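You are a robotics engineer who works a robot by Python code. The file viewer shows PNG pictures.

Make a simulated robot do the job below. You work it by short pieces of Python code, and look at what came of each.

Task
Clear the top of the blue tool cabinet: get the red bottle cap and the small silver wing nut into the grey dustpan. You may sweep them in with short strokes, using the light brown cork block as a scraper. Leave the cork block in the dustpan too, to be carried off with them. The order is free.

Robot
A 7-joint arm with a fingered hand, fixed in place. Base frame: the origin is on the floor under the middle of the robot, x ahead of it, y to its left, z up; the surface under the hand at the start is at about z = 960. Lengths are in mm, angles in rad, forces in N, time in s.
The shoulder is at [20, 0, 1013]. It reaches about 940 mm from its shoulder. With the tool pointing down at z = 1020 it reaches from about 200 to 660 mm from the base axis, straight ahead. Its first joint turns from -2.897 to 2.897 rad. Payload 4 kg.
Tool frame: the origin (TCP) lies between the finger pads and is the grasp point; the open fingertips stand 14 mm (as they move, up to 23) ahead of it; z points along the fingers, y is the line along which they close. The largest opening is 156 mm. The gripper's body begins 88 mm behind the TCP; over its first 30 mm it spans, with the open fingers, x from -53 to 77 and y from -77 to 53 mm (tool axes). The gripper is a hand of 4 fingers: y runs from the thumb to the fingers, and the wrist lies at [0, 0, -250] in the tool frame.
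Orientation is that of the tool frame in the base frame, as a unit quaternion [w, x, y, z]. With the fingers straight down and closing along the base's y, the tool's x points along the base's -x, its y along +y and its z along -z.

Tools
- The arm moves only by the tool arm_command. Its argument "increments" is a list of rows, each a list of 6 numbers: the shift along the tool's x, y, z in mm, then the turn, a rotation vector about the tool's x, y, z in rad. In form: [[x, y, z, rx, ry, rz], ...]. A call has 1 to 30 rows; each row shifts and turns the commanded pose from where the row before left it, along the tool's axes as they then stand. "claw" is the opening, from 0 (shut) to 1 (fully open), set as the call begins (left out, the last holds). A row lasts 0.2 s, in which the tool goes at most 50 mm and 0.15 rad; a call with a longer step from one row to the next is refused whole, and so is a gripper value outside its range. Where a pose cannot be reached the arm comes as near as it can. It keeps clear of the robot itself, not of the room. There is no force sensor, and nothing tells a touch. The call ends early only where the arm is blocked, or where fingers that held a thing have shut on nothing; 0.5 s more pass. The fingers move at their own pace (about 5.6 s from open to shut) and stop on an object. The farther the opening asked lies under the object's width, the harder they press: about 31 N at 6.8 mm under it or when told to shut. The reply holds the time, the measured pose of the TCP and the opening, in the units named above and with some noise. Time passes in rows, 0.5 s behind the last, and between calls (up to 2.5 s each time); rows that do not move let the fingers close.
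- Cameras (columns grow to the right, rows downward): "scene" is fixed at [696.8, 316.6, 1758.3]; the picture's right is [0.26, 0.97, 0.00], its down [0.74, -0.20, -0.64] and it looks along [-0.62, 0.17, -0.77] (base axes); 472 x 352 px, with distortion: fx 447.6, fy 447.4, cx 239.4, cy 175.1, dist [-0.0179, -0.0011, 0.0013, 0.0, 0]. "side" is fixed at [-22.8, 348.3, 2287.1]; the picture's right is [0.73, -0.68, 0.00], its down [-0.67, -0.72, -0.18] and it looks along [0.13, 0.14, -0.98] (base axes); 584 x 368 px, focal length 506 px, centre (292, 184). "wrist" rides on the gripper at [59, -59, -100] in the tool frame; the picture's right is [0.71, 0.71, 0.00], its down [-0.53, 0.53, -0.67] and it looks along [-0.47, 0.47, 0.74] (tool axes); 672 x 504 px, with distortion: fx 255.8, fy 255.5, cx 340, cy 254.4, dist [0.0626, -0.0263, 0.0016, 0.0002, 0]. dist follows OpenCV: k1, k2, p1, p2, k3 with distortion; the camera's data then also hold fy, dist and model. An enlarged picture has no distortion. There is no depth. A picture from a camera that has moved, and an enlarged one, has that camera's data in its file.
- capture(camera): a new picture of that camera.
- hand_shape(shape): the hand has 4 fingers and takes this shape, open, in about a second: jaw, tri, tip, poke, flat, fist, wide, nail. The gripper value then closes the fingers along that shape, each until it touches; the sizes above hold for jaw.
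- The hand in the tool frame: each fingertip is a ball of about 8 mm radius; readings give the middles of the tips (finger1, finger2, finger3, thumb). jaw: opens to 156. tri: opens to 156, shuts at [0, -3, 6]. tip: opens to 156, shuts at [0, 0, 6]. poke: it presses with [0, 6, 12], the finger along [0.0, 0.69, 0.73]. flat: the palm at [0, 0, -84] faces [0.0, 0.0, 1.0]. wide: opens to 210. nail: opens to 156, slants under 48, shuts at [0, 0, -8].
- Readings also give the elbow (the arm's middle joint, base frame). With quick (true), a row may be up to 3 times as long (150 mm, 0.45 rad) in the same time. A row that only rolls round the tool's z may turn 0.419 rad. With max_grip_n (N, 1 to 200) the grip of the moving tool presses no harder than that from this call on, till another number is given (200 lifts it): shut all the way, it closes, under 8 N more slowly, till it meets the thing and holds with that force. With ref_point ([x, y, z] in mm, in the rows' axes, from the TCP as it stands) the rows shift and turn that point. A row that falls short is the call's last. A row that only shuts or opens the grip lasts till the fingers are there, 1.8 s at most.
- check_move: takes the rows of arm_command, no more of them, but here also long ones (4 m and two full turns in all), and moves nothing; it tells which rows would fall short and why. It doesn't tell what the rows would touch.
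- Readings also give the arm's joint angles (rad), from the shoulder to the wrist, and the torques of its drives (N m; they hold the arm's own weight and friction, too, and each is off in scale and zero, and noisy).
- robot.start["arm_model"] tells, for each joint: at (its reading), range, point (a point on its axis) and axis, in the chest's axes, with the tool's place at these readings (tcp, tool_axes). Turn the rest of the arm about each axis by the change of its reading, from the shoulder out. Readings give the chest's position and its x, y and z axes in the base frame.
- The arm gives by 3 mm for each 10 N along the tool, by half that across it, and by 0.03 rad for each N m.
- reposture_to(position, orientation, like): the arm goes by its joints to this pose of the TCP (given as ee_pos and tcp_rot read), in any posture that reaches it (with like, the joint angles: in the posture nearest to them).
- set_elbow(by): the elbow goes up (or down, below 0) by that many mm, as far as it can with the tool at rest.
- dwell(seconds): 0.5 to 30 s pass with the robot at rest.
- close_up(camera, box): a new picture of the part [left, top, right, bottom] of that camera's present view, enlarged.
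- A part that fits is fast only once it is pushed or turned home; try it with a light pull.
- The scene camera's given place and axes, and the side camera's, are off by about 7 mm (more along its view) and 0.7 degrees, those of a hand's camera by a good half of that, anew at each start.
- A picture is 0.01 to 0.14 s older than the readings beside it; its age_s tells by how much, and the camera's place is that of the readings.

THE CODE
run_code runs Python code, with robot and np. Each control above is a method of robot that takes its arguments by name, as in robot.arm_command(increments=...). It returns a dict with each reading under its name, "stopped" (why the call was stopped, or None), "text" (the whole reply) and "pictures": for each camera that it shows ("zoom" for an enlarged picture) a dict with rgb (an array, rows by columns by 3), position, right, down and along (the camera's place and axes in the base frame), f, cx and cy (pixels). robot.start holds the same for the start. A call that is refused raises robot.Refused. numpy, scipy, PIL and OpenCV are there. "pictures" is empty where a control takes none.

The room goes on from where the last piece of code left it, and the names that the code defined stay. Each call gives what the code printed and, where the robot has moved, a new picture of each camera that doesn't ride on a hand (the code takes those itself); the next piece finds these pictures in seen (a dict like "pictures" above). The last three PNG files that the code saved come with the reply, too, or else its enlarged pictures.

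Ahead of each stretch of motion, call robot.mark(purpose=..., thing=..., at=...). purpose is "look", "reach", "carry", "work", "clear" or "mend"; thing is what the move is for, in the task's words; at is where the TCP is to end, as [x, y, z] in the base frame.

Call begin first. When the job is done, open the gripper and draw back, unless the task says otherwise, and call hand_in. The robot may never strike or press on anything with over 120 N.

Request:
begin()

```text
The code runs in /workdir/runs/start0.
time: 0.0
ee_pos: [12.1, 400.4, 1202.5]
tcp_rot: [0.0, 0.0, 1.0, -0.001]
finger_gap: 155.7
shape: jaw
fingertips: [[85.7, -0.4, 6.3], [0.5, 85.9, 6.2], [-86.5, -0.5, 5.6], [-0.1, -86.0, 6.5]]
joint angles: [-0.511, 0.689, 1.934, 1.299, 2.424, -2.011, -2.527]
joint torques: [0.18, -9.82, 5.53, -5.37, 0.26, -0.13, 0.03]
elbow: [176.4, 128.3, 1273.1]
chest position: [0.1, -0.0, 1013.3]
chest axes: [[1.0, -0.0002, 0.0], [0.0002, 1.0, 0.0], [0.0, 0.0, 1.0]]
at 0 s; pictures: scene, side
```

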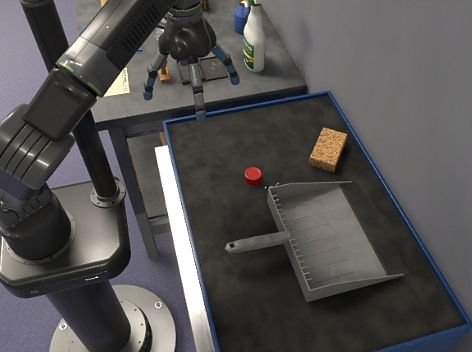

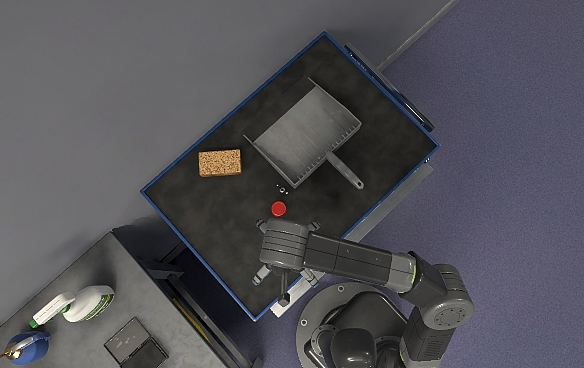

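```python
import numpy as np, json
from PIL import Image
print({k:v for k,v in robot.start.items() if k not in('pictures',)})
for k,p in robot.start['pictures'].items():
    print(k,{a:b for a,b in p.items() if a!='rgb'})
def save(p,n): Image.fromarray(np.asarray(p['rgb']).astype('uint8')).save(n)
r1=robot.close_up(camera='scene',box=[210,110,420,320]); z1=r1['pictures']['zoom']; save(z1,'a.png')
r2=robot.close_up(camera='side',box=[185,65,385,235]); z2=r2['pictures']['zoom']; save(z2,'b.png')
r3=robot.capture(camera='wrist'); w0=r3['pictures']['wrist']; save(w0,'c.png')
for z in (z1,z2,w0): print({a:(b if a!='rgb' else b.shape) for a,b in z.items()})
```

```text
{'stopped': None, 'text': 'time: 0.0\nee_pos: [12.1, 400.4, 1202.5]\ntcp_rot: [0.0, 0.0, 1.0, -0.001]\nfinger_gap: 155.7\nshape: jaw\nfingertips: [[85.7, -0.4, 6.3], [0.5, 85.9, 6.2], [-86.5, -0.5, 5.6], [-0.1, -86.0, 6.5]]\njoint angles: [-0.511, 0.689, 1.934, 1.299, 2.424, -2.011, -2.527]\njoint torques: [0.18, -9.82, 5.53, -5.37, 0.26, -0.13, 0.03]\nelbow: [176.4, 128.3, 1273.1]\nchest position: [0.1, -0.0, 1013.3]\nchest axes: [[1.0, -0.0002, 0.0], [0.0002, 1.0, 0.0], [0.0, 0.0, 1.0]]', 'time': 0.0, 'ee_pos': [12.1, 400.4, 1202.5], 'tcp_rot': [0.0, 0.0, 1.0, -0.001], 'finger_gap': 155.7, 'shape': 'jaw', 'fingertips': [[85.7, -0.4, 6.3], [0.5, 85.9, 6.2], [-86.5, -0.5, 5.6], [-0.1, -86.0, 6.5]], 'joint angles': [-0.511, 0.689, 1.934, 1.299, 2.424, -2.011, -2.527], 'joint torques': [0.18, -9.82, 5.53, -5.37, 0.26, -0.13, 0.03], 'elbow': [176.4, 128.3, 1273.1], 'chest position': [0.1, -0.0, 1013.3], 'chest axes': [[1.0, -0.0002, 0.0], [0.0002, 1.0, 0.0], [0.0, 0.0, 1.0]], 'arm_model': {'at': [-0.51225, 0.6901, 1.93417, 1.2987, 2.42409, -2.0101, -2.52636], 'range': [[-2.86234, 2.86234], [-1.46608, 2.05949], [-2.56563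, 2.56563], [0.03491, 2.56563], [-2.86234, 2.86234], [-2.00713, 0.95993], [-3.00197, 3.00197]], 'point': [[20.0, 0.0, -164.7], [20.0, 0.0, 0.0], [74.2, 30.5, 75.3], [174.8, 127.0, 259.6], [140.8, 217.5, 334.6], [11.4, 400.7, 439.9], [11.4, 400.7, 369.9]], 'axis': [[0.0, 0.0, -1.0], [-0.4901, 0.8717, 0.0], [0.5549, 0.312, 0.7712], [-0.4541, -0.6631, 0.5951], [-0.5222, 0.7392, 0.4253], [0.8168, 0.577, 0.0], [0.0, 0.0, -1.0]], 'slides': [False, False, False, False, False, False, False], 'tcp': [11.4, 400.7, 189.6], 'tool_axes': [[-1.0, 0.0001, 0.0], [0.0001, 1.0, 0.0], [0.0, 0.0, -1.0]]}}
scene {'position': array([ 696.8,  316.6, 1758.3]), 'right': array([0.2587, 0.9659, 0.    ]), 'down': array([ 0.7393, -0.198 , -0.6435]), 'along': array([-0.6216,  0.1665, -0.7654]), 'f': 447.6, 'cx': 239.4, 'cy': 175.1, 'fy': 447.4, 'dist': array([-0.0179, -0.0011,  0.0013,  0.    ,  0.    ]), 'model': 'radial', 'age_s': 0.02}
wrist {'position': array([ -47.5,  340.5, 1302.7]), 'right': array([-0.7065,  0.7078, -0.    ]), 'down': array([0.5266, 0.5257, 0.668 ]), 'along': array([ 0.4728,  0.472 , -0.7441]), 'f': 255.8, 'cx': 340.0, 'cy': 254.4, 'fy': 255.5, 'dist': array([ 0.0626, -0.0263,  0.0016,  0.0002,  0.    ]), 'model': 'radial', 'age_s': 0.031}
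side {'position': array([ -22.8,  348.3, 2287.1]), 'right': array([ 0.7336, -0.6796,  0.    ]), 'down': array([-0.6679, -0.7209, -0.1848]), 'along': array([ 0.1256,  0.1355, -0.9828]), 'f': 505.5, 'cx': 292.0, 'cy': 184.0, 'age_s': 0.017}
{'position': array([ 696.8,  316.6, 1758.3]), 'right': array([0.2587, 0.9659, 0.    ]), 'down': array([ 0.7393, -0.198 , -0.6435]), 'along': array([-0.6216,  0.1665, -0.7654]), 'f': 744.8, 'cx': 109.5, 'cy': 108.9, 'age_s': 0.02, 'rgb': (351, 472, 3)}
{'position': array([ -22.8,  348.3, 2287.1]), 'right': array([ 0.7336, -0.6796,  0.    ]), 'down': array([-0.6679, -0.7209, -0.1848]), 'along': array([ 0.1256,  0.1355, -0.9828]), 'f': 1094.3, 'cx': 307.2, 'cy': 257.6, 'age_s': 0.017, 'rgb': (368, 584, 3)}
{'position': array([ -47.5,  340.5, 1302.7]), 'right': array([-0.7065,  0.7078, -0.    ]), 'down': array([0.5266, 0.5257, 0.668 ]), 'along': array([ 0.4728,  0.472 , -0.7441]), 'f': 255.8, 'cx': 340.0, 'cy': 254.4, 'fy': 255.5, 'dist': array([ 0.0626, -0.0263,  0.0016,  0.0002,  0.    ]), 'model': 'radial', 'age_s': 0.031, 'rgb': (504, 672, 3)}
at 0 s; pictures: a.png, b.png, c.png
```

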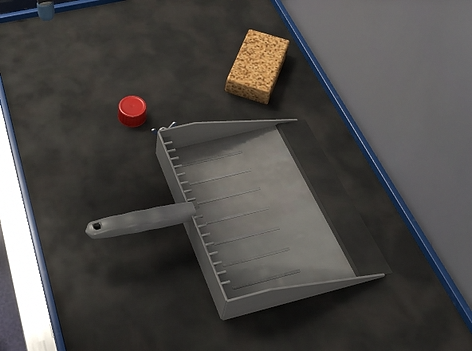

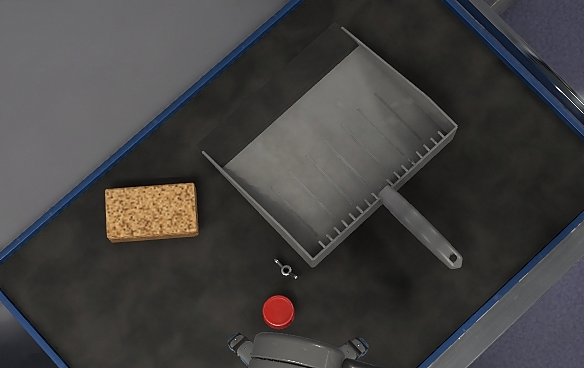

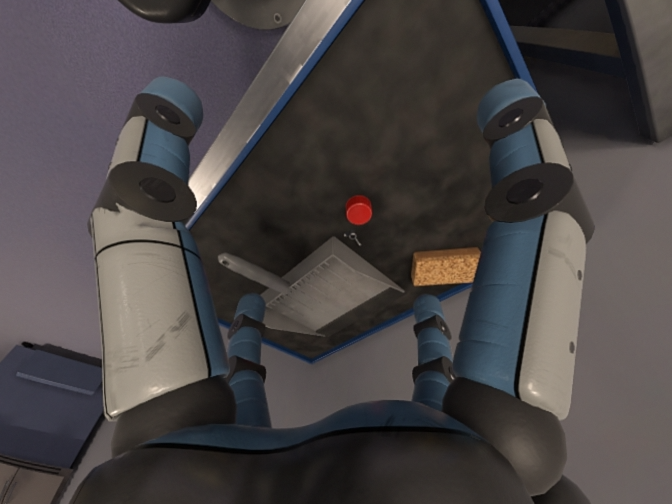

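```python
def zoom(cam,box,n,s=2):
    z=robot.close_up(camera=cam,box=box)['pictures']['zoom']
    im=Image.fromarray(np.asarray(z['rgb']).astype('uint8'))
    im.resize((im.width*s,im.height*s),Image.LANCZOS).save(n)
    print(n,{a:(b if a!='rgb' else b.shape) for a,b in z.items() if a in('f','cx','cy','rgb')})
    return z
zs=zoom('side',[252,178,312,220],'a.png')
zc=zoom('scene',[230,155,300,207],'b.png')
zw=zoom('wrist',[305,185,405,260],'c.png')
```

```text
a.png {'f': 4429.5, 'cx': 379.6, 'cy': 52.6, 'rgb': (368, 584, 3)}
b.png {'f': 3015.4, 'cx': 63.3, 'cy': 135.7, 'rgb': (351, 472, 3)}
c.png {'f': 1723.7, 'cx': 235.7, 'cy': 467.1, 'rgb': (506, 672, 3)}
at 0 s; pictures: a.png, b.png, c.png
```

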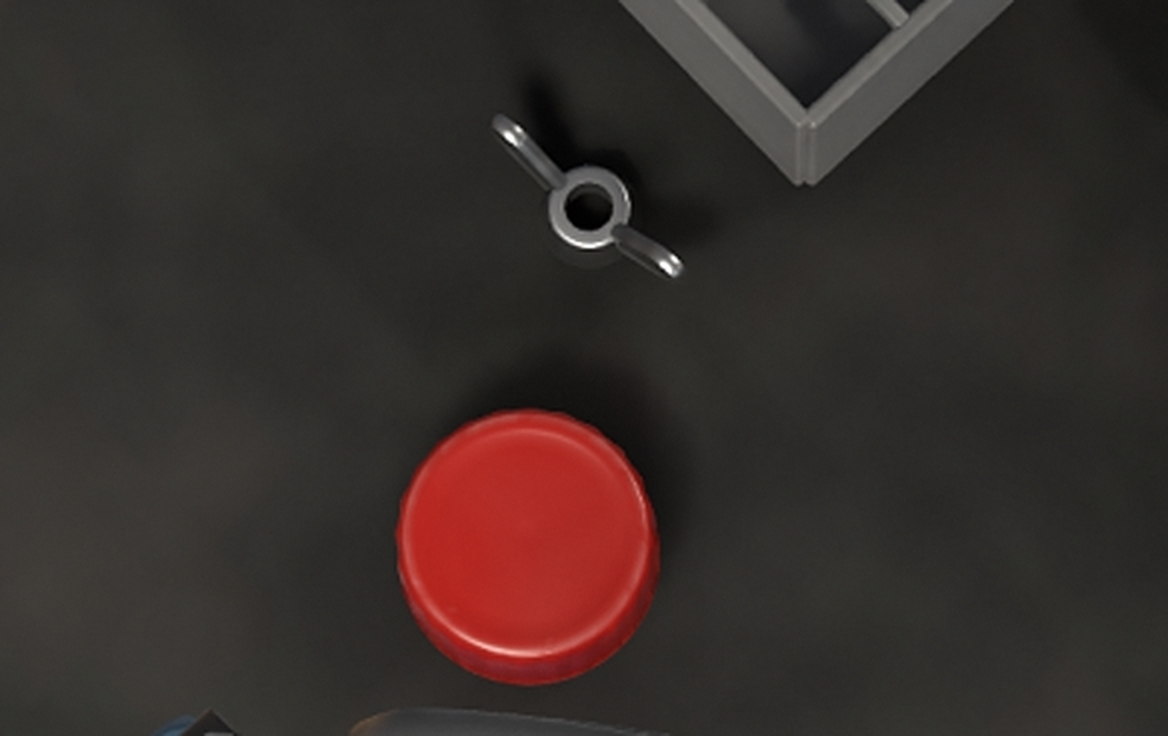

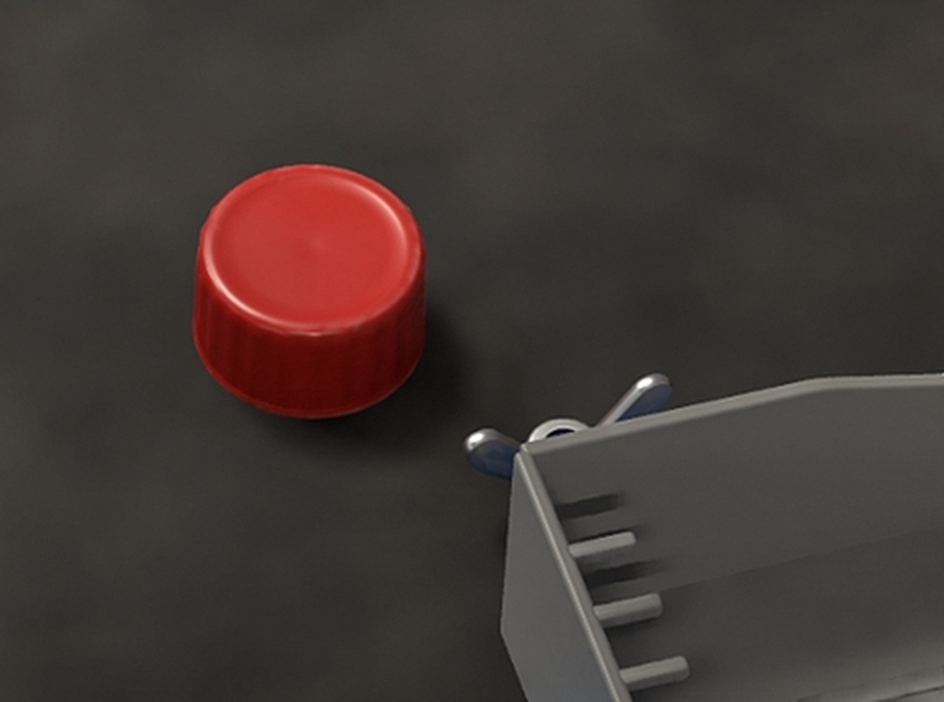

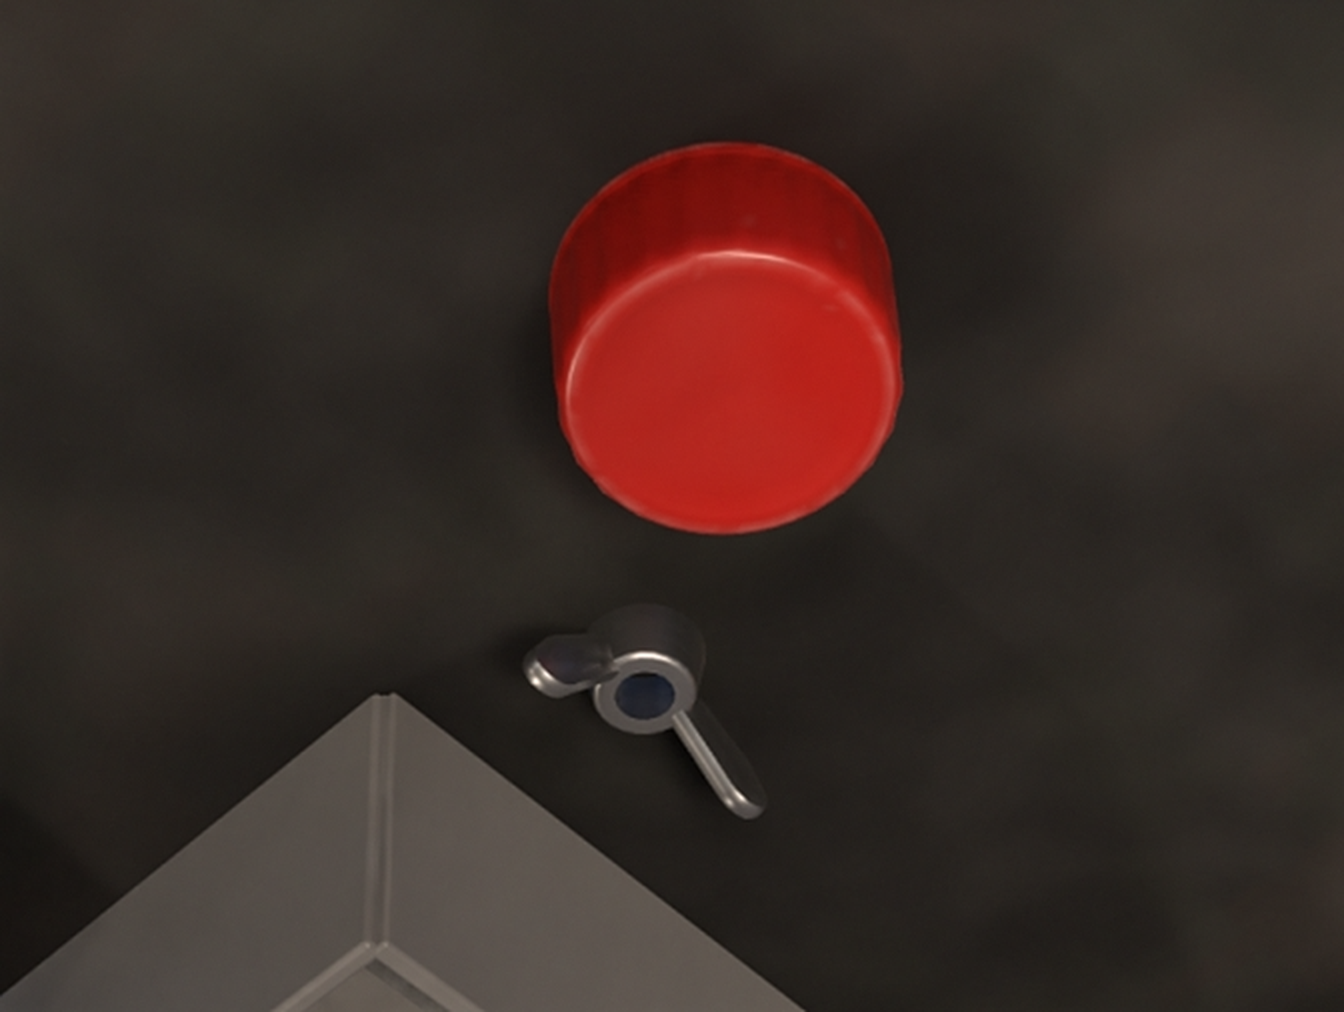

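```python
def ray(p,u,v,s=1):
    u=(u+.5)/s-.5; v=(v+.5)/s-.5
    x=(u-p['cx'])/p['f']; y=(v-p['cy'])/p.get('fy',p['f'])
    if 'dist' in p:
        import cv2
        x,y=cv2.undistortPoints(np.array([[[x,y]]],float),np.eye(3),np.array(p['dist'],float)).ravel()
    d=np.array(p['right'])*x+np.array(p['down'])*y+np.array(p['along'])
    return np.array(p['position'],float),d/np.linalg.norm(d)
def onz(r,z): o,d=r; return o+d*(z-o[2])/d[2]
def tri(*rs):
    A=np.zeros((3,3));b=np.zeros(3)
    for o,d in rs:
        M=np.eye(3)-np.outer(d,d);A+=M;b+=M@o
    X=np.linalg.solve(A,b)
    return X.round(1),[round(float(np.linalg.norm(np.cross(X-o,d))),1) for o,d in rs]
def proj(p,X,s=1):
    d=np.array(X,float)-p['position']; z=d@p['along']
    return np.array([(p['cx']+p['f']*(d@p['right'])/z+.5)*s-.5,(p['cy']+p['f']*(d@p['down'])/z+.5)*s-.5])
np.set_printoptions(precision=1,suppress=True)
pts={'captop':[(526,534),(311,245),(731,392)],
'nuttop':[(589,207),(561,437),(645,695)],
'wingA':[(506,127),(654,381),(742,805)],
'wingB':[(672,265),(480,437),(541,680)],
'cornertop':[(807,118),(523,449),(377,950)],
'cornerbot':[(806,184),(502,632),(385,694)]}
for k,(a,b,c) in pts.items():
    R=[ray(zs,*a,2),ray(zc,*b,2),ray(zw,*c,2)]
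    print(k,tri(*R),tri(R[0],R[1]),tri(R[1],R[2]),tri(R[0],R[2]))
zs2=zoom('side',[185,135,265,190],'a.png')
zc2=zoom('scene',[290,118,370,190],'b.png')
zw2=zoom('wrist',[385,225,495,305],'c.png')
```

```text
captop (array([ 75.7, 507.5, 989.3]), [4.4, 7.4, 3.7]) (array([ 74.9, 509.1, 990. ]), [5.7, 5.7]) (array([ 76.8, 509.9, 988.7]), [5.3, 5.3]) (array([ 74.5, 502.4, 993.2]), [1.0, 1.0])
nuttop (array([116.8, 538.8, 977.1]), [4.1, 7.5, 4.0]) (array([116.2, 540.4, 978.6]), [5.7, 5.7]) (array([117.9, 541.2, 976.5]), [5.6, 5.6]) (array([115.8, 534. , 979. ]), [1.0, 1.0])
wingA (array([115.6, 554.8, 985. ]), [4.1, 7.5, 4.4]) (array([114.6, 556.6, 986.2]), [5.6, 5.6]) (array([116.9, 557.1, 984.6]), [5.7, 5.7]) (array([114.6, 549.9, 986.9]), [1.5, 1.5])
wingB (array([119.4, 523.2, 985.6]), [4.7, 7.8, 3.8]) (array([118.6, 524.9, 986.4]), [6.1, 6.1]) (array([120.6, 525.9, 985. ]), [5.6, 5.6]) (array([117.7, 517.8, 989.2]), [0.8, 0.8])
cornertop (array([ 145. ,  521.7, 1014. ]), [4.0, 7.3, 3.6]) (array([ 144.6,  523.1, 1015.7]), [5.6, 5.6]) (array([ 145.9,  524.1, 1013.4]), [5.3, 5.3]) (array([ 143.9,  517.2, 1015.4]), [0.5, 0.5])
cornerbot (array([144.6, 520.9, 966.8]), [4.4, 6.9, 3.0]) (array([143.9, 522.3, 967.1]), [5.6, 5.6]) (array([145.8, 523.4, 966.2]), [4.8, 4.8]) (array([142.6, 515.9, 971. ]), [0.4, 0.4])
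a.png {'f': 3382.5, 'cx': 740.3, 'cy': 327.9, 'rgb': (368, 584, 3)}
b.png {'f': 2174.0, 'cx': -204.8, 'cy': 278.4, 'rgb': (351, 472, 3)}
c.png {'f': 1601.9, 'cx': -280.5, 'cy': 187.1, 'rgb': (506, 672, 3)}
at 0 s; pictures: a.png, b.png, c.png
```

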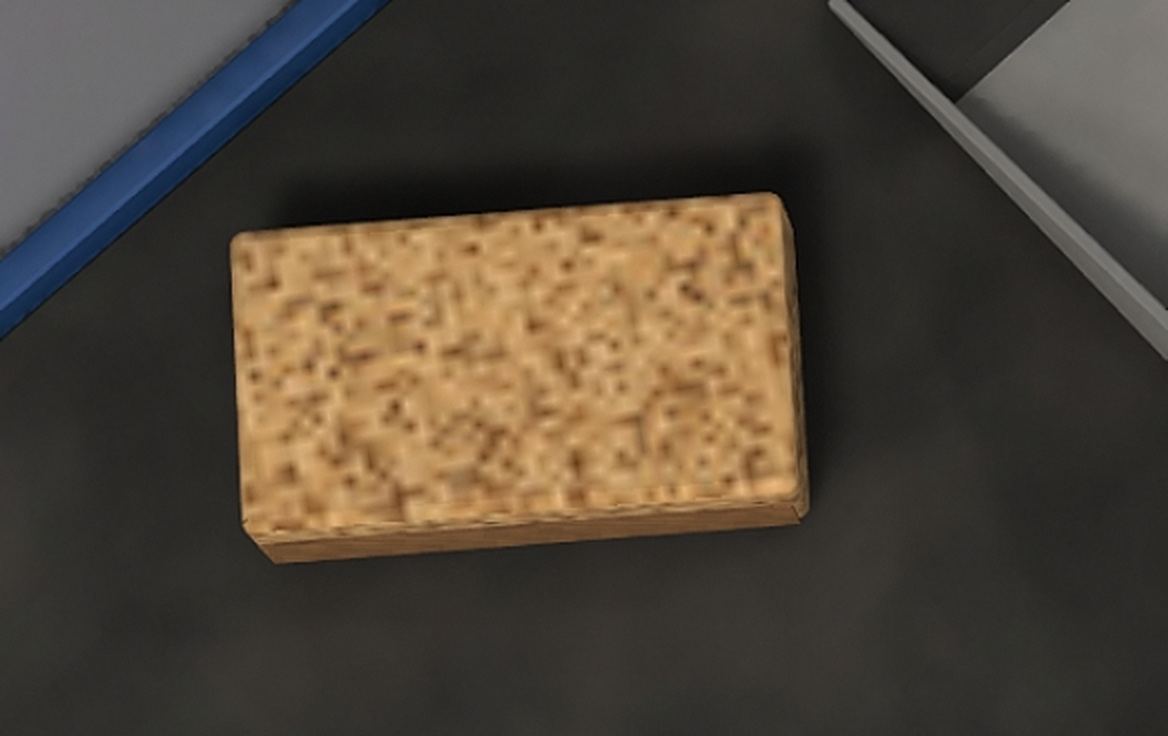

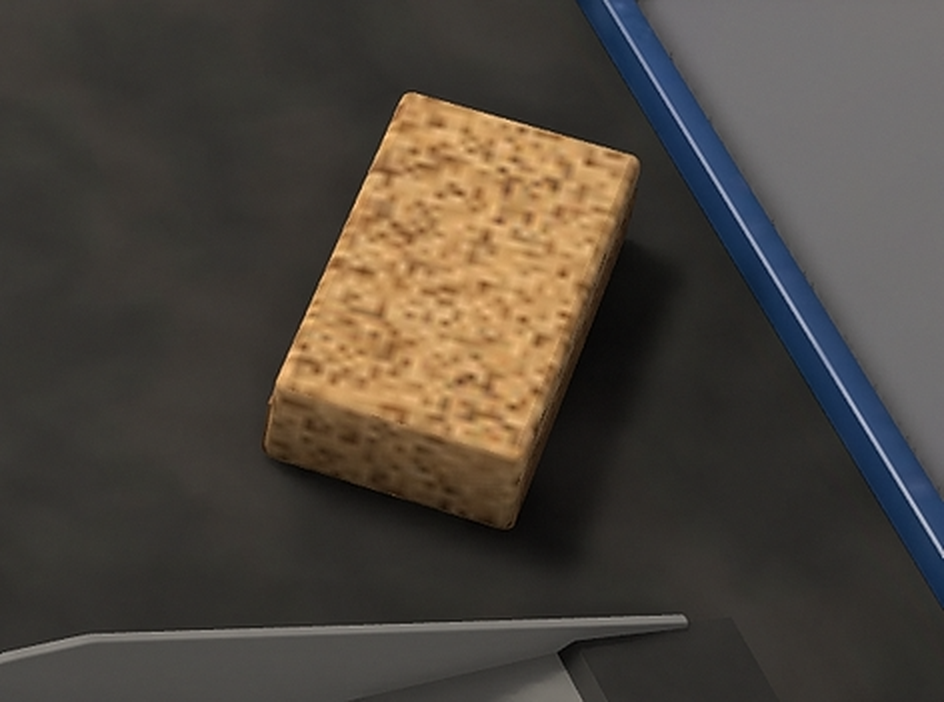

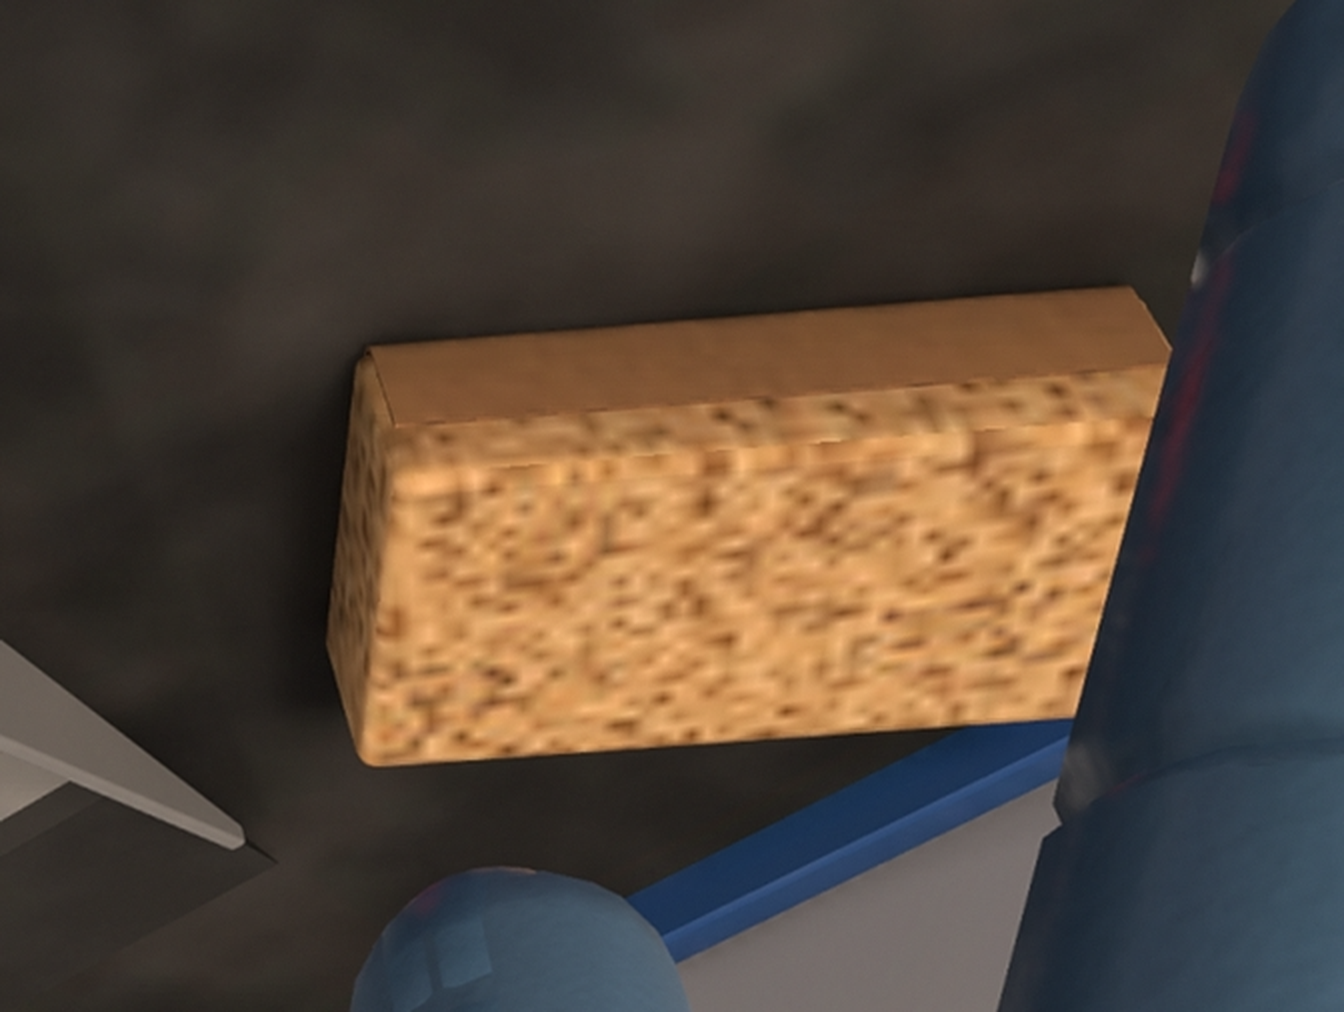

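```python
bp={'TL(-x..,+y)':[(231,234),(640,157),None],
'TR':[(780,191),(523,457),(368,766)],
'BR':[(798,495),(277,385),(395,475)],
'BL':[(244,532),(405,91),None],
'BRbot':[(802,523),(264,455),(368,348)],
'BLbot':[(274,563),None,(1131,287)],
'TRbot':[None,(512,530),(326,645)],
'pantip':[(833,3),(686,620),(240,842)]}
for k,v in bp.items():
    R=[ray(p,*a,2) for p,a in zip((zs2,zc2,zw2),v) if a]
    print(k,tri(*R))
pp={'tipR':[(342,27),(384,275)],'cornerRtop':[(457,125),(226,299)],'handle end':[(455,259),(97,226)],'handle root':[(385,192),(193,209)],
'lipL':[(224,166),(277,127)],'lipR':[(359,46),(357,275)]}
for k,(a,b) in pp.items(): print(k,tri(ray(z2,*a),ray(z1,*b)))
S=robot.start['pictures']
for k,(a,b) in {'c1':[(141,191),(330,92)],'c2':[(254,320),(164,122)],'c3':[(325,32),(469,322)]}.items(): print(k,tri(ray(S['side'],*a),ray(S['scene'],*b)))
zs3=zoom('side',[235,65,375,200],'a.png')
zc3=zoom('scene',[255,170,415,310],'b.png')
zw3=zoom('wrist',[210,220,420,370],'c.png')
```

```text
TL(-x..,+y) (array([ 21. , 760.5, 997.5]), [5.7, 5.7])
TR (array([106.5, 692.6, 994. ]), [4.1, 8.1, 5.1])
BR (array([ 69.4, 645.1, 993.8]), [5.1, 8.3, 5.2])
BL (array([-16.5, 713.6, 997. ]), [5.6, 5.6])
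BRbot (array([ 68. , 646. , 967.8]), [5.0, 7.8, 4.8])
BLbot (array([-13.7, 706.9, 967.3]), [3.8, 3.8])
TRbot (array([108.8, 696.3, 967.9]), [6.7, 6.7])
pantip (array([143.7, 721.5, 969.1]), [4.8, 8.5, 5.4])
tipR (array([383.2, 724.3, 972. ]), [5.7, 5.7])
cornerRtop (array([ 383.9,  524.4, 1018.4]), [4.7, 4.7])
handle end (array([ 265.3,  410.3, 1025.6]), [7.1, 7.1])
handle root (array([ 264.5,  526.5, 1012.7]), [7.2, 7.2])
lipL (array([149.5, 690.1, 975.2]), [6.1, 6.1])
lipR (array([378.8, 689.1, 981.2]), [6.2, 6.2])
c1 (array([-157.8,  791.9,  977.4]), [6.9, 6.9])
c2 (array([-161.6,  343.2,  973.3]), [4.3, 4.3])
c3 (array([503.5, 783.6, 989.1]), [4.4, 4.4])
a.png {'f': 1378.1, 'cx': 256.6, 'cy': 324.4, 'rgb': (368, 584, 3)}
b.png {'f': 1117.6, 'cx': -3.6, 'cy': 12.8, 'rgb': (351, 472, 3)}
c.png {'f': 827.9, 'cx': 414.6, 'cy': 123.7, 'rgb': (506, 672, 3)}
at 0 s; pictures: a.png, b.png, c.png
```

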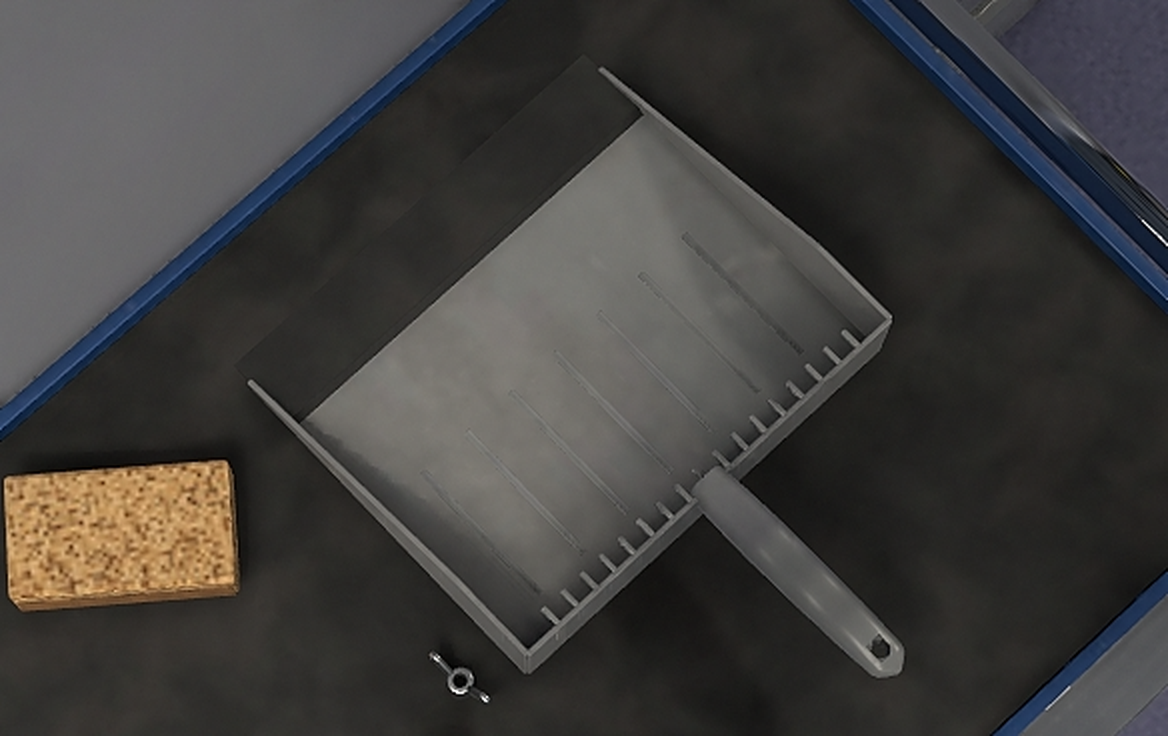

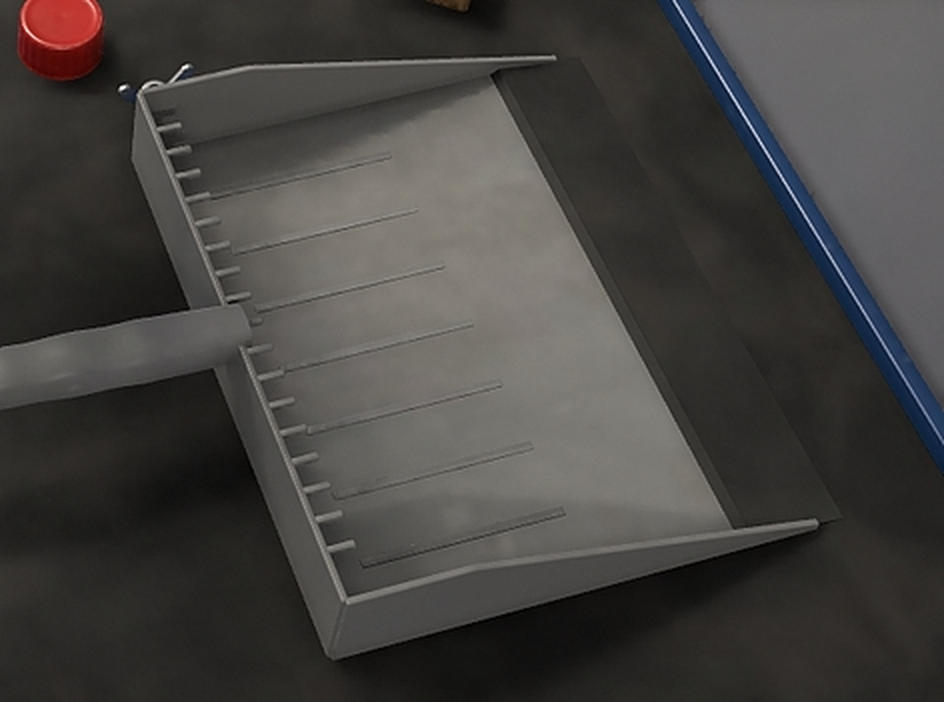

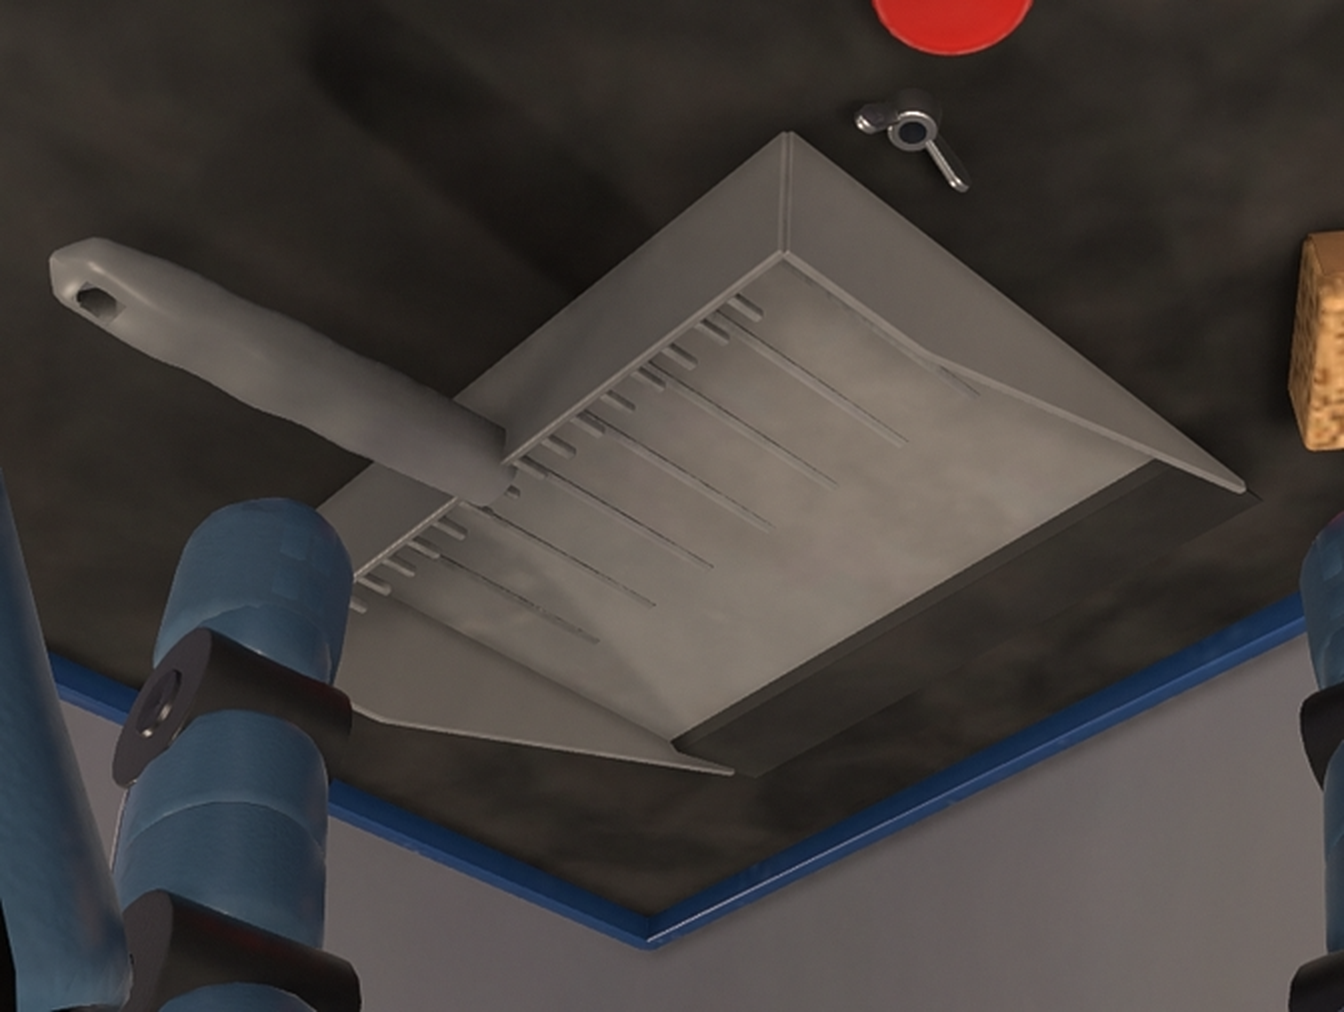

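```python
zh=zoom('scene',[125,5,265,130],'a.png',3)
zh2=zoom('side',[235,205,335,315],'b.png')
zh3=zoom('wrist',[200,270,480,440],'c.png')
```

```text
a.png {'f': 1246.7, 'cx': 360.2, 'cy': 476.5, 'rgb': (351, 472, 3)}
b.png {'f': 1691.2, 'cx': 315.4, 'cy': -70.3, 'rgb': (368, 584, 3)}
c.png {'f': 623.8, 'cx': 336.1, 'cy': 13.7, 'rgb': (506, 672, 3)}
at 0 s; pictures: a.png, b.png, c.png
```

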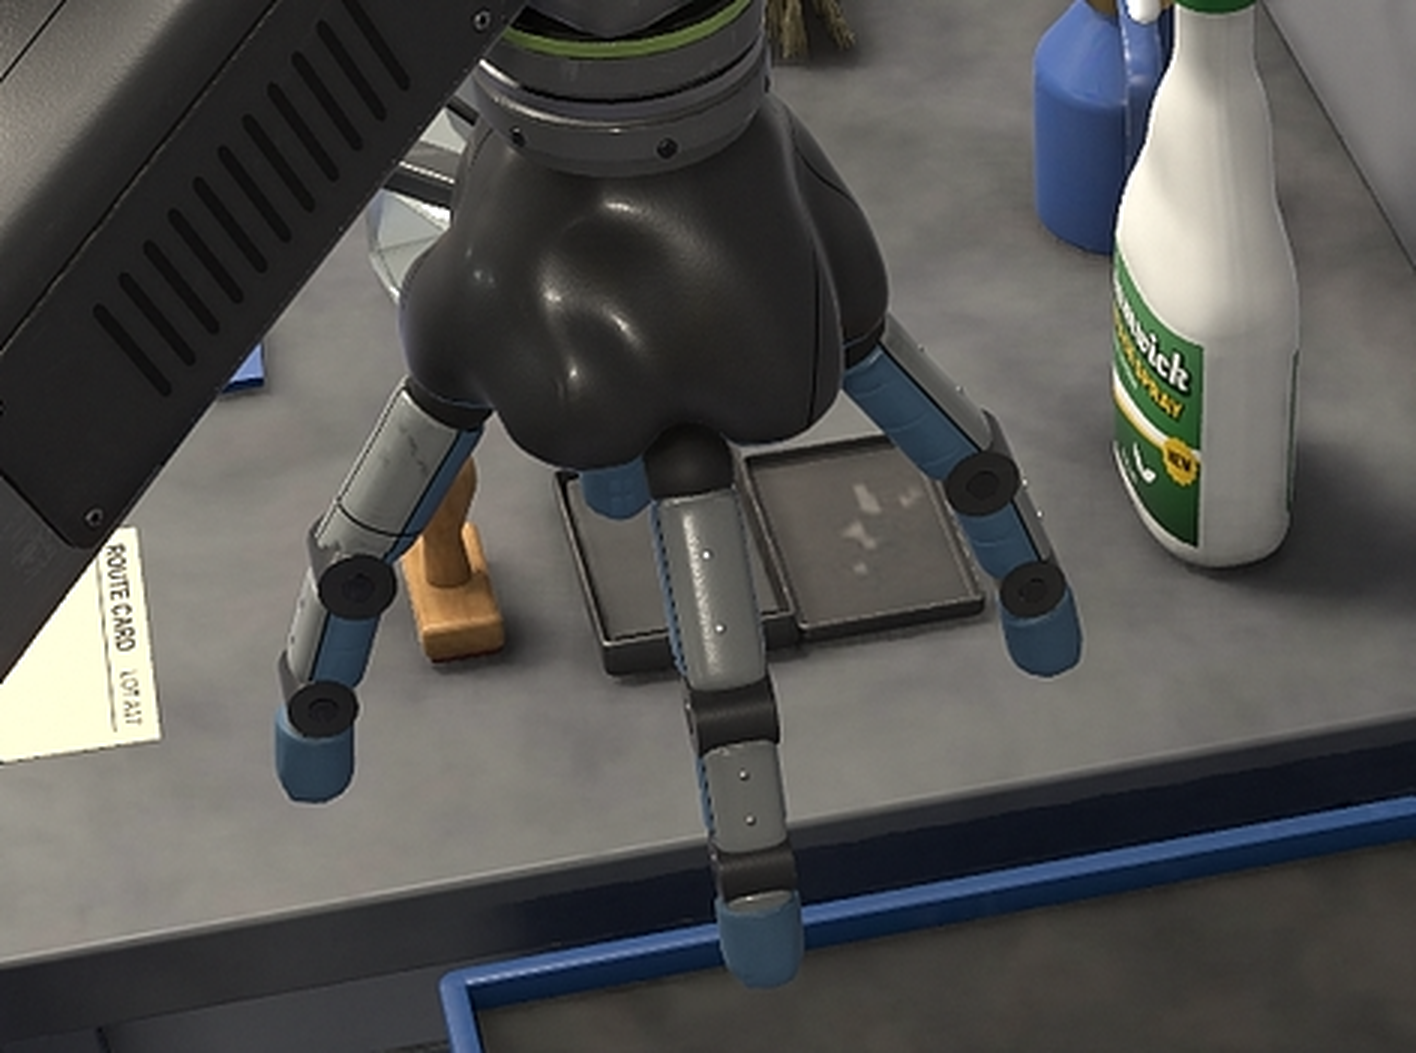

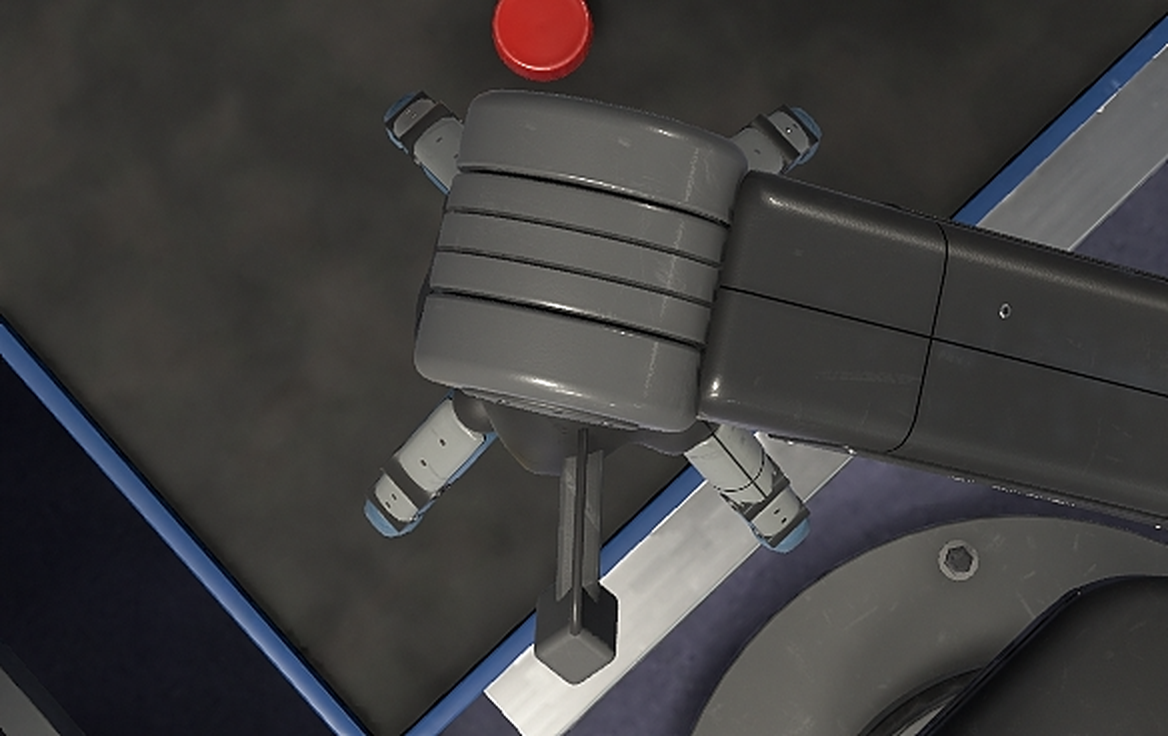

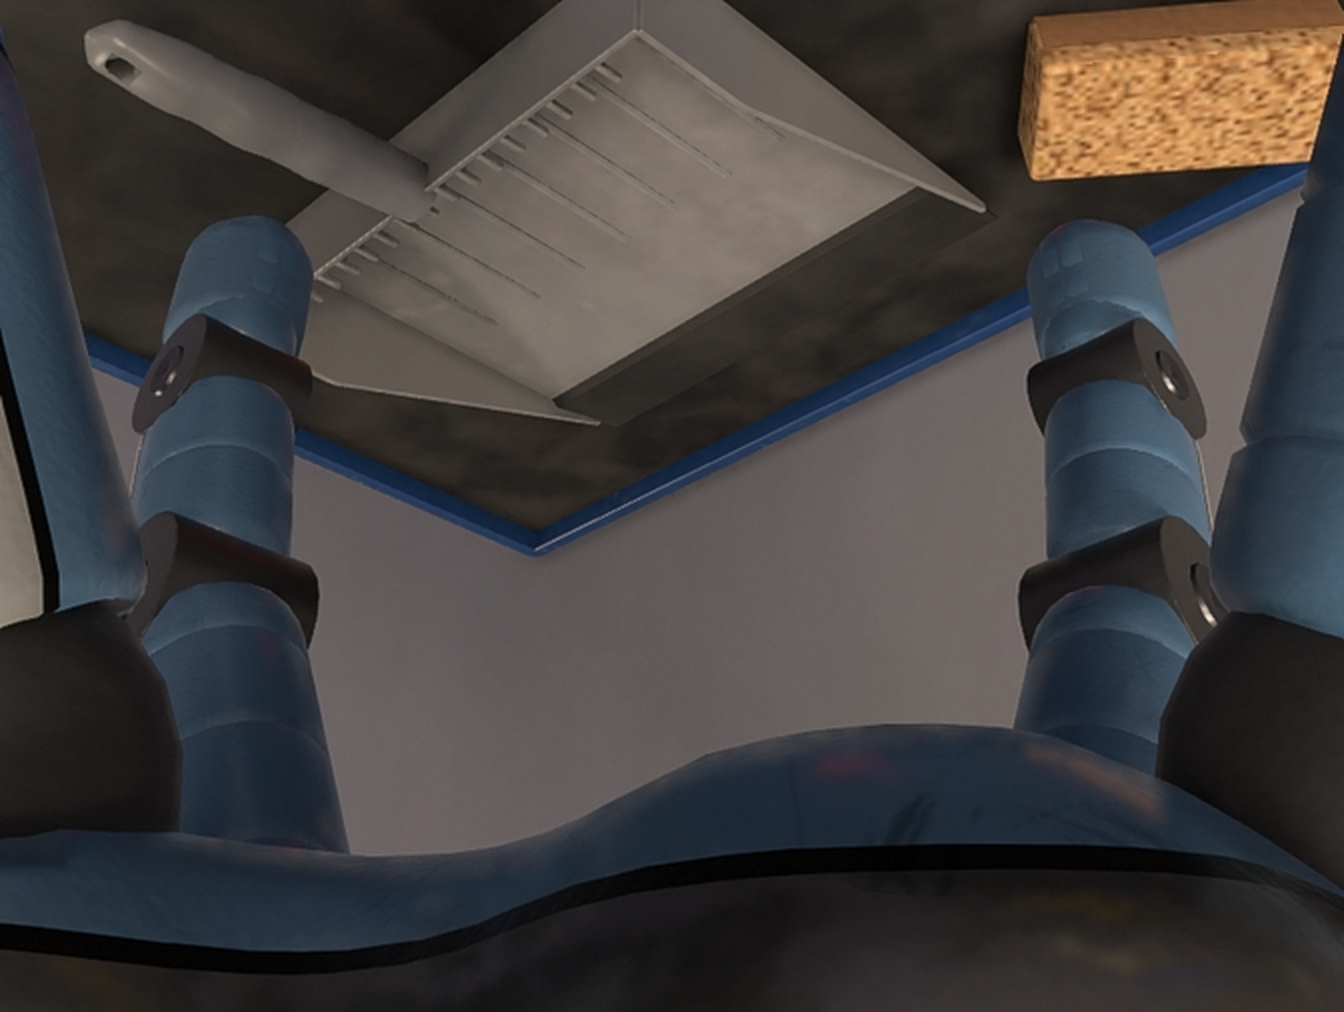

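```python
def onx(r,x): o,d=r; return o+d*(x-o[0])/d[0]
for k,uv,x in [('thumb pip',(358,588),21.5),('thumb dip',(323,710),21),('thumb tip',(314,764),12),('f2 pip',(981,483),21.5),('f2 dip',(1033,588),21),('f2 tip',(1045,638),12),('thumb base',(450,385),12)]:
    print(k,onx(ray(zh,*uv,3),x)-np.array([12.1,400.4,1202.5]))
print(proj(zh,[98,400.4,1196.5],3),proj(zh,[12,314.4,1196.5],3),proj(zh,[12,486.4,1196.5],3),proj(zh,[-74,400.4,1196.5],3))
print(proj(zh2,[98,400.4,1196.5],2),proj(zh2,[12,314.4,1196.5],2),proj(zh2,[12,486.4,1196.5],2),proj(zh2,[-74,400.4,1196.5],2))
print(proj(zh3,[98,400.4,1196.5],2),proj(zh3,[12,486.4,1196.5],2), zh3['position'])
from scipy.spatial.transform import Rotation as Rot
AM=robot.start['arm_model']
def fk(q):
    R=np.eye(3); t=np.zeros(3); P=[]
    for i in range(7):
        a=np.array(AM['axis'][i]);a=a/np.linalg.norm(a);p=np.array(AM['point'][i])
        P.append(R@p+t+[0,0,1013])
        Ri=Rot.from_rotvec(a*(q[i]-AM['at'][i])).as_matrix()
        t=t+R@(p-Ri@p); R=R@Ri
    return R@np.array(AM['tcp'])+t+[0,0,1013], R@np.array(AM['tool_axes']).T, np.array(P)
print(fk(robot.start['joint angles']))
P=np.array(AM['point']);print(np.linalg.norm(P[3]-P[1]),np.linalg.norm(P[5]-P[3]))
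print([m for m in dir(robot) if not m.startswith('_')])
```

```text
thumb pip [  9.4 -64.3  55.9]
thumb dip [  8.9 -76.6  24.9]
thumb tip [ -0.1 -80.8   3.2]
f2 pip [ 9.4 74.  57.2]
f2 dip [ 8.9 85.7 26. ]
f2 tip [-0.1 90.7  4.1]
thumb base [ -0.1 -37.7  96. ]
[742.6 982.5] [297.6 799.4] [1026.   675.8] [601.6 519.2]
[795.8 117.4] [784.6 499.8] [420.2 103.2] [401.2 484.9]
[244.8 291.2] [1106.7  290.8] [ -47.5  340.5 1302.7]
(array([  11.9,  400.4, 1202.7]), array([[-1.,  0.,  0.],
       [ 0.,  1., -0.],
       [-0., -0., -1.]]), array([[  20. ,    0. ,  848.3],
       [  20. ,    0. , 1013. ],
       [  74.2,   30.4, 1088.4],
       [ 174.7,  126.7, 1272.8],
       [ 140.7,  217.2, 1347.8],
       [  11.4,  400.5, 1453. ],
       [  11.5,  400.5, 1383. ]]))
327.8478305555796 366.22307409555725
['Refused', 'start']
at 0 s; pictures: none, as the robot has not moved
```

```python
from scipy.spatial.transform import Slerp
R0=np.diag([-1.,1,-1])
def Ryaw(psi,lean=0,az=90):
    # lean: fingers point outward toward azimuth az (deg)
    a=np.radians(az); ax=np.array([np.sin(a),-np.cos(a),0])
    return Rot.from_rotvec(ax*np.radians(lean)).as_matrix()@Rot.from_euler('z',psi,degrees=True).as_matrix()@R0
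def q2R(q): return Rot.from_quat([q[1],q[2],q[3],q[0]]).as_matrix()
cmd=[np.array([11.8,400.4,1202.6]),R0.copy()]
def path(wps,v=40,w=0.135,blend=25,nmin=2,start=None):
    st=start or cmd
    Ps=[np.array(st[0],float)]+[np.array(p,float) for p,_ in wps]; Rs=[st[1]]+[R for _,R in wps]
    dp=[];dq=[]
    for i in range(len(wps)):
        L=np.linalg.norm(Ps[i+1]-Ps[i]); A=Rot.from_matrix(Rs[i].T@Rs[i+1]).magnitude()
        n=max(2,int(max(L,A/w*v)*2)); t=np.linspace(0,1,n,endpoint=False)
        dp+=list(Ps[i]+np.outer(t,Ps[i+1]-Ps[i])); dq+=list(Slerp([0,1],Rot.from_matrix([Rs[i],Rs[i+1]]))(t).as_quat())
    dp.append(Ps[-1]);dq.append(Rot.from_matrix(Rs[-1]).as_quat())
    dp=np.array(dp);dq=np.array(dq)
    for i in range(1,len(dq)):
        if dq[i]@dq[i-1]<0:dq[i]*=-1
    X=np.hstack([dp,dq]);N=len(X);Y=X.copy()
    for i in range(N):
        k=min(int(blend*2),i,N-1-i);Y[i]=X[i-k:i+k+1].mean(0)
    n=nmin
    while True:
        sp=np.minimum(1,np.minimum((np.arange(n)+.7)/2.2,(n-np.arange(n)-.4)/2.8));s=np.cumsum(sp)/sp.sum()
        if (N-1)/2*sp.max()/sp.sum()<=v:break
        n+=1
    out=[]
    for x in s*(N-1):
        y=np.array([np.interp(x,np.arange(N),Y[:,j]) for j in range(7)]);out.append((y[:3],Rot.from_quat(y[3:]).as_matrix()))
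    return out
def rows(poses,start=None):
    p,R=start or cmd;o=[]
    for p2,R2 in poses:
        o.append([float(x) for x in np.r_[R.T@(p2-p),Rot.from_matrix(R.T@R2).as_rotvec()]]);p,R=p2,R2
    return o
def go(wps,gap=None,grip=None,hold=0,**k):
    global last
    ps=path(wps,**k) if wps else []; rw=rows(ps)+[[0]*6]*hold; kw={}
    if gap is not None: kw['claw']=gap/156
    if grip: kw['max_grip_n']=grip
    last=robot.arm_command(increments=rw,**kw)
    if ps: cmd[0],cmd[1]=ps[-1]
    print(len(rw),'rows;',last['text'].split('chest position')[0],'stopped',last['stopped'])
    print('err',np.array(last['ee_pos'])-cmd[0],np.degrees(Rot.from_matrix(q2R(last['tcp_rot'])@cmd[1].T).as_rotvec()))
    return last
plan=[([75,503,1050],Ryaw(-105)),([75,503,990],Ryaw(-105)),([75,503,1060],Ryaw(-105)),([190,615,1060],Ryaw(-171)),([190,615,995],Ryaw(-171)),([190,615,1060],Ryaw(-171)),([117,535,1060],Ryaw(-171)),([117,535,990],Ryaw(-171)),([117,535,1060],Ryaw(-171)),([45,685,1040],Ryaw(-218.5,12,88)),([45,696,993],Ryaw(-218.5,11,88))]
print(robot.check_move(increments=rows([(np.array(p,float),R) for p,R in plan]))['text'])
print(Ryaw(0,10,90)[:,2]*100)
print(np.array(rows(path(plan[:1],nmin=16)))*[1,1,1,100,100,100])
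```

```text
would fall short: row 4, 6 (row 4: the arm is stretched; short by 14.0 mm and 0.087 rad; another posture of the arm reaches the last pose)
fingertips at the last pose, as now bent (base frame): [[112.0, 645.0, 978.0], [-9.0, 631.0, 974.0], [-23.0, 750.0, 997.0], [98.0, 763.0, 1001.0]]
[  0.   17.4 -98.5]
[[-1.5  2.4  3.5  0.   0.   4.2]
 [-3.3  5.9  8.5  0.   0.  10.3]
 [-3.5  8.  11.1  0.   0.  13.3]
 [-2.4  8.4 11.1  0.   0.  13.3]
 [-1.2  8.6 11.1  0.   0.  13.3]
 [-0.1  8.7 11.1  0.   0.  13.3]
 [ 1.1  8.7 11.1  0.   0.  13.3]
 [ 2.2  8.4 11.1  0.   0.  13.3]
 [ 3.3  8.1 11.1  0.   0.  13.3]
 [ 4.4  7.6 11.1  0.   0.  13.3]
 [ 5.3  6.9 11.1  0.   0.  13.3]
 [ 6.2  6.2 11.1  0.   0.  13.3]
 [ 6.9  5.3 11.1  0.   0.  13.3]
 [ 7.   4.  10.3  0.   0.  12.3]
 [ 4.6  1.9  6.3  0.   0.   7.6]
 [ 1.8  0.6  2.4  0.   0.   2.8]]
at 0 s; pictures: scene, side
```

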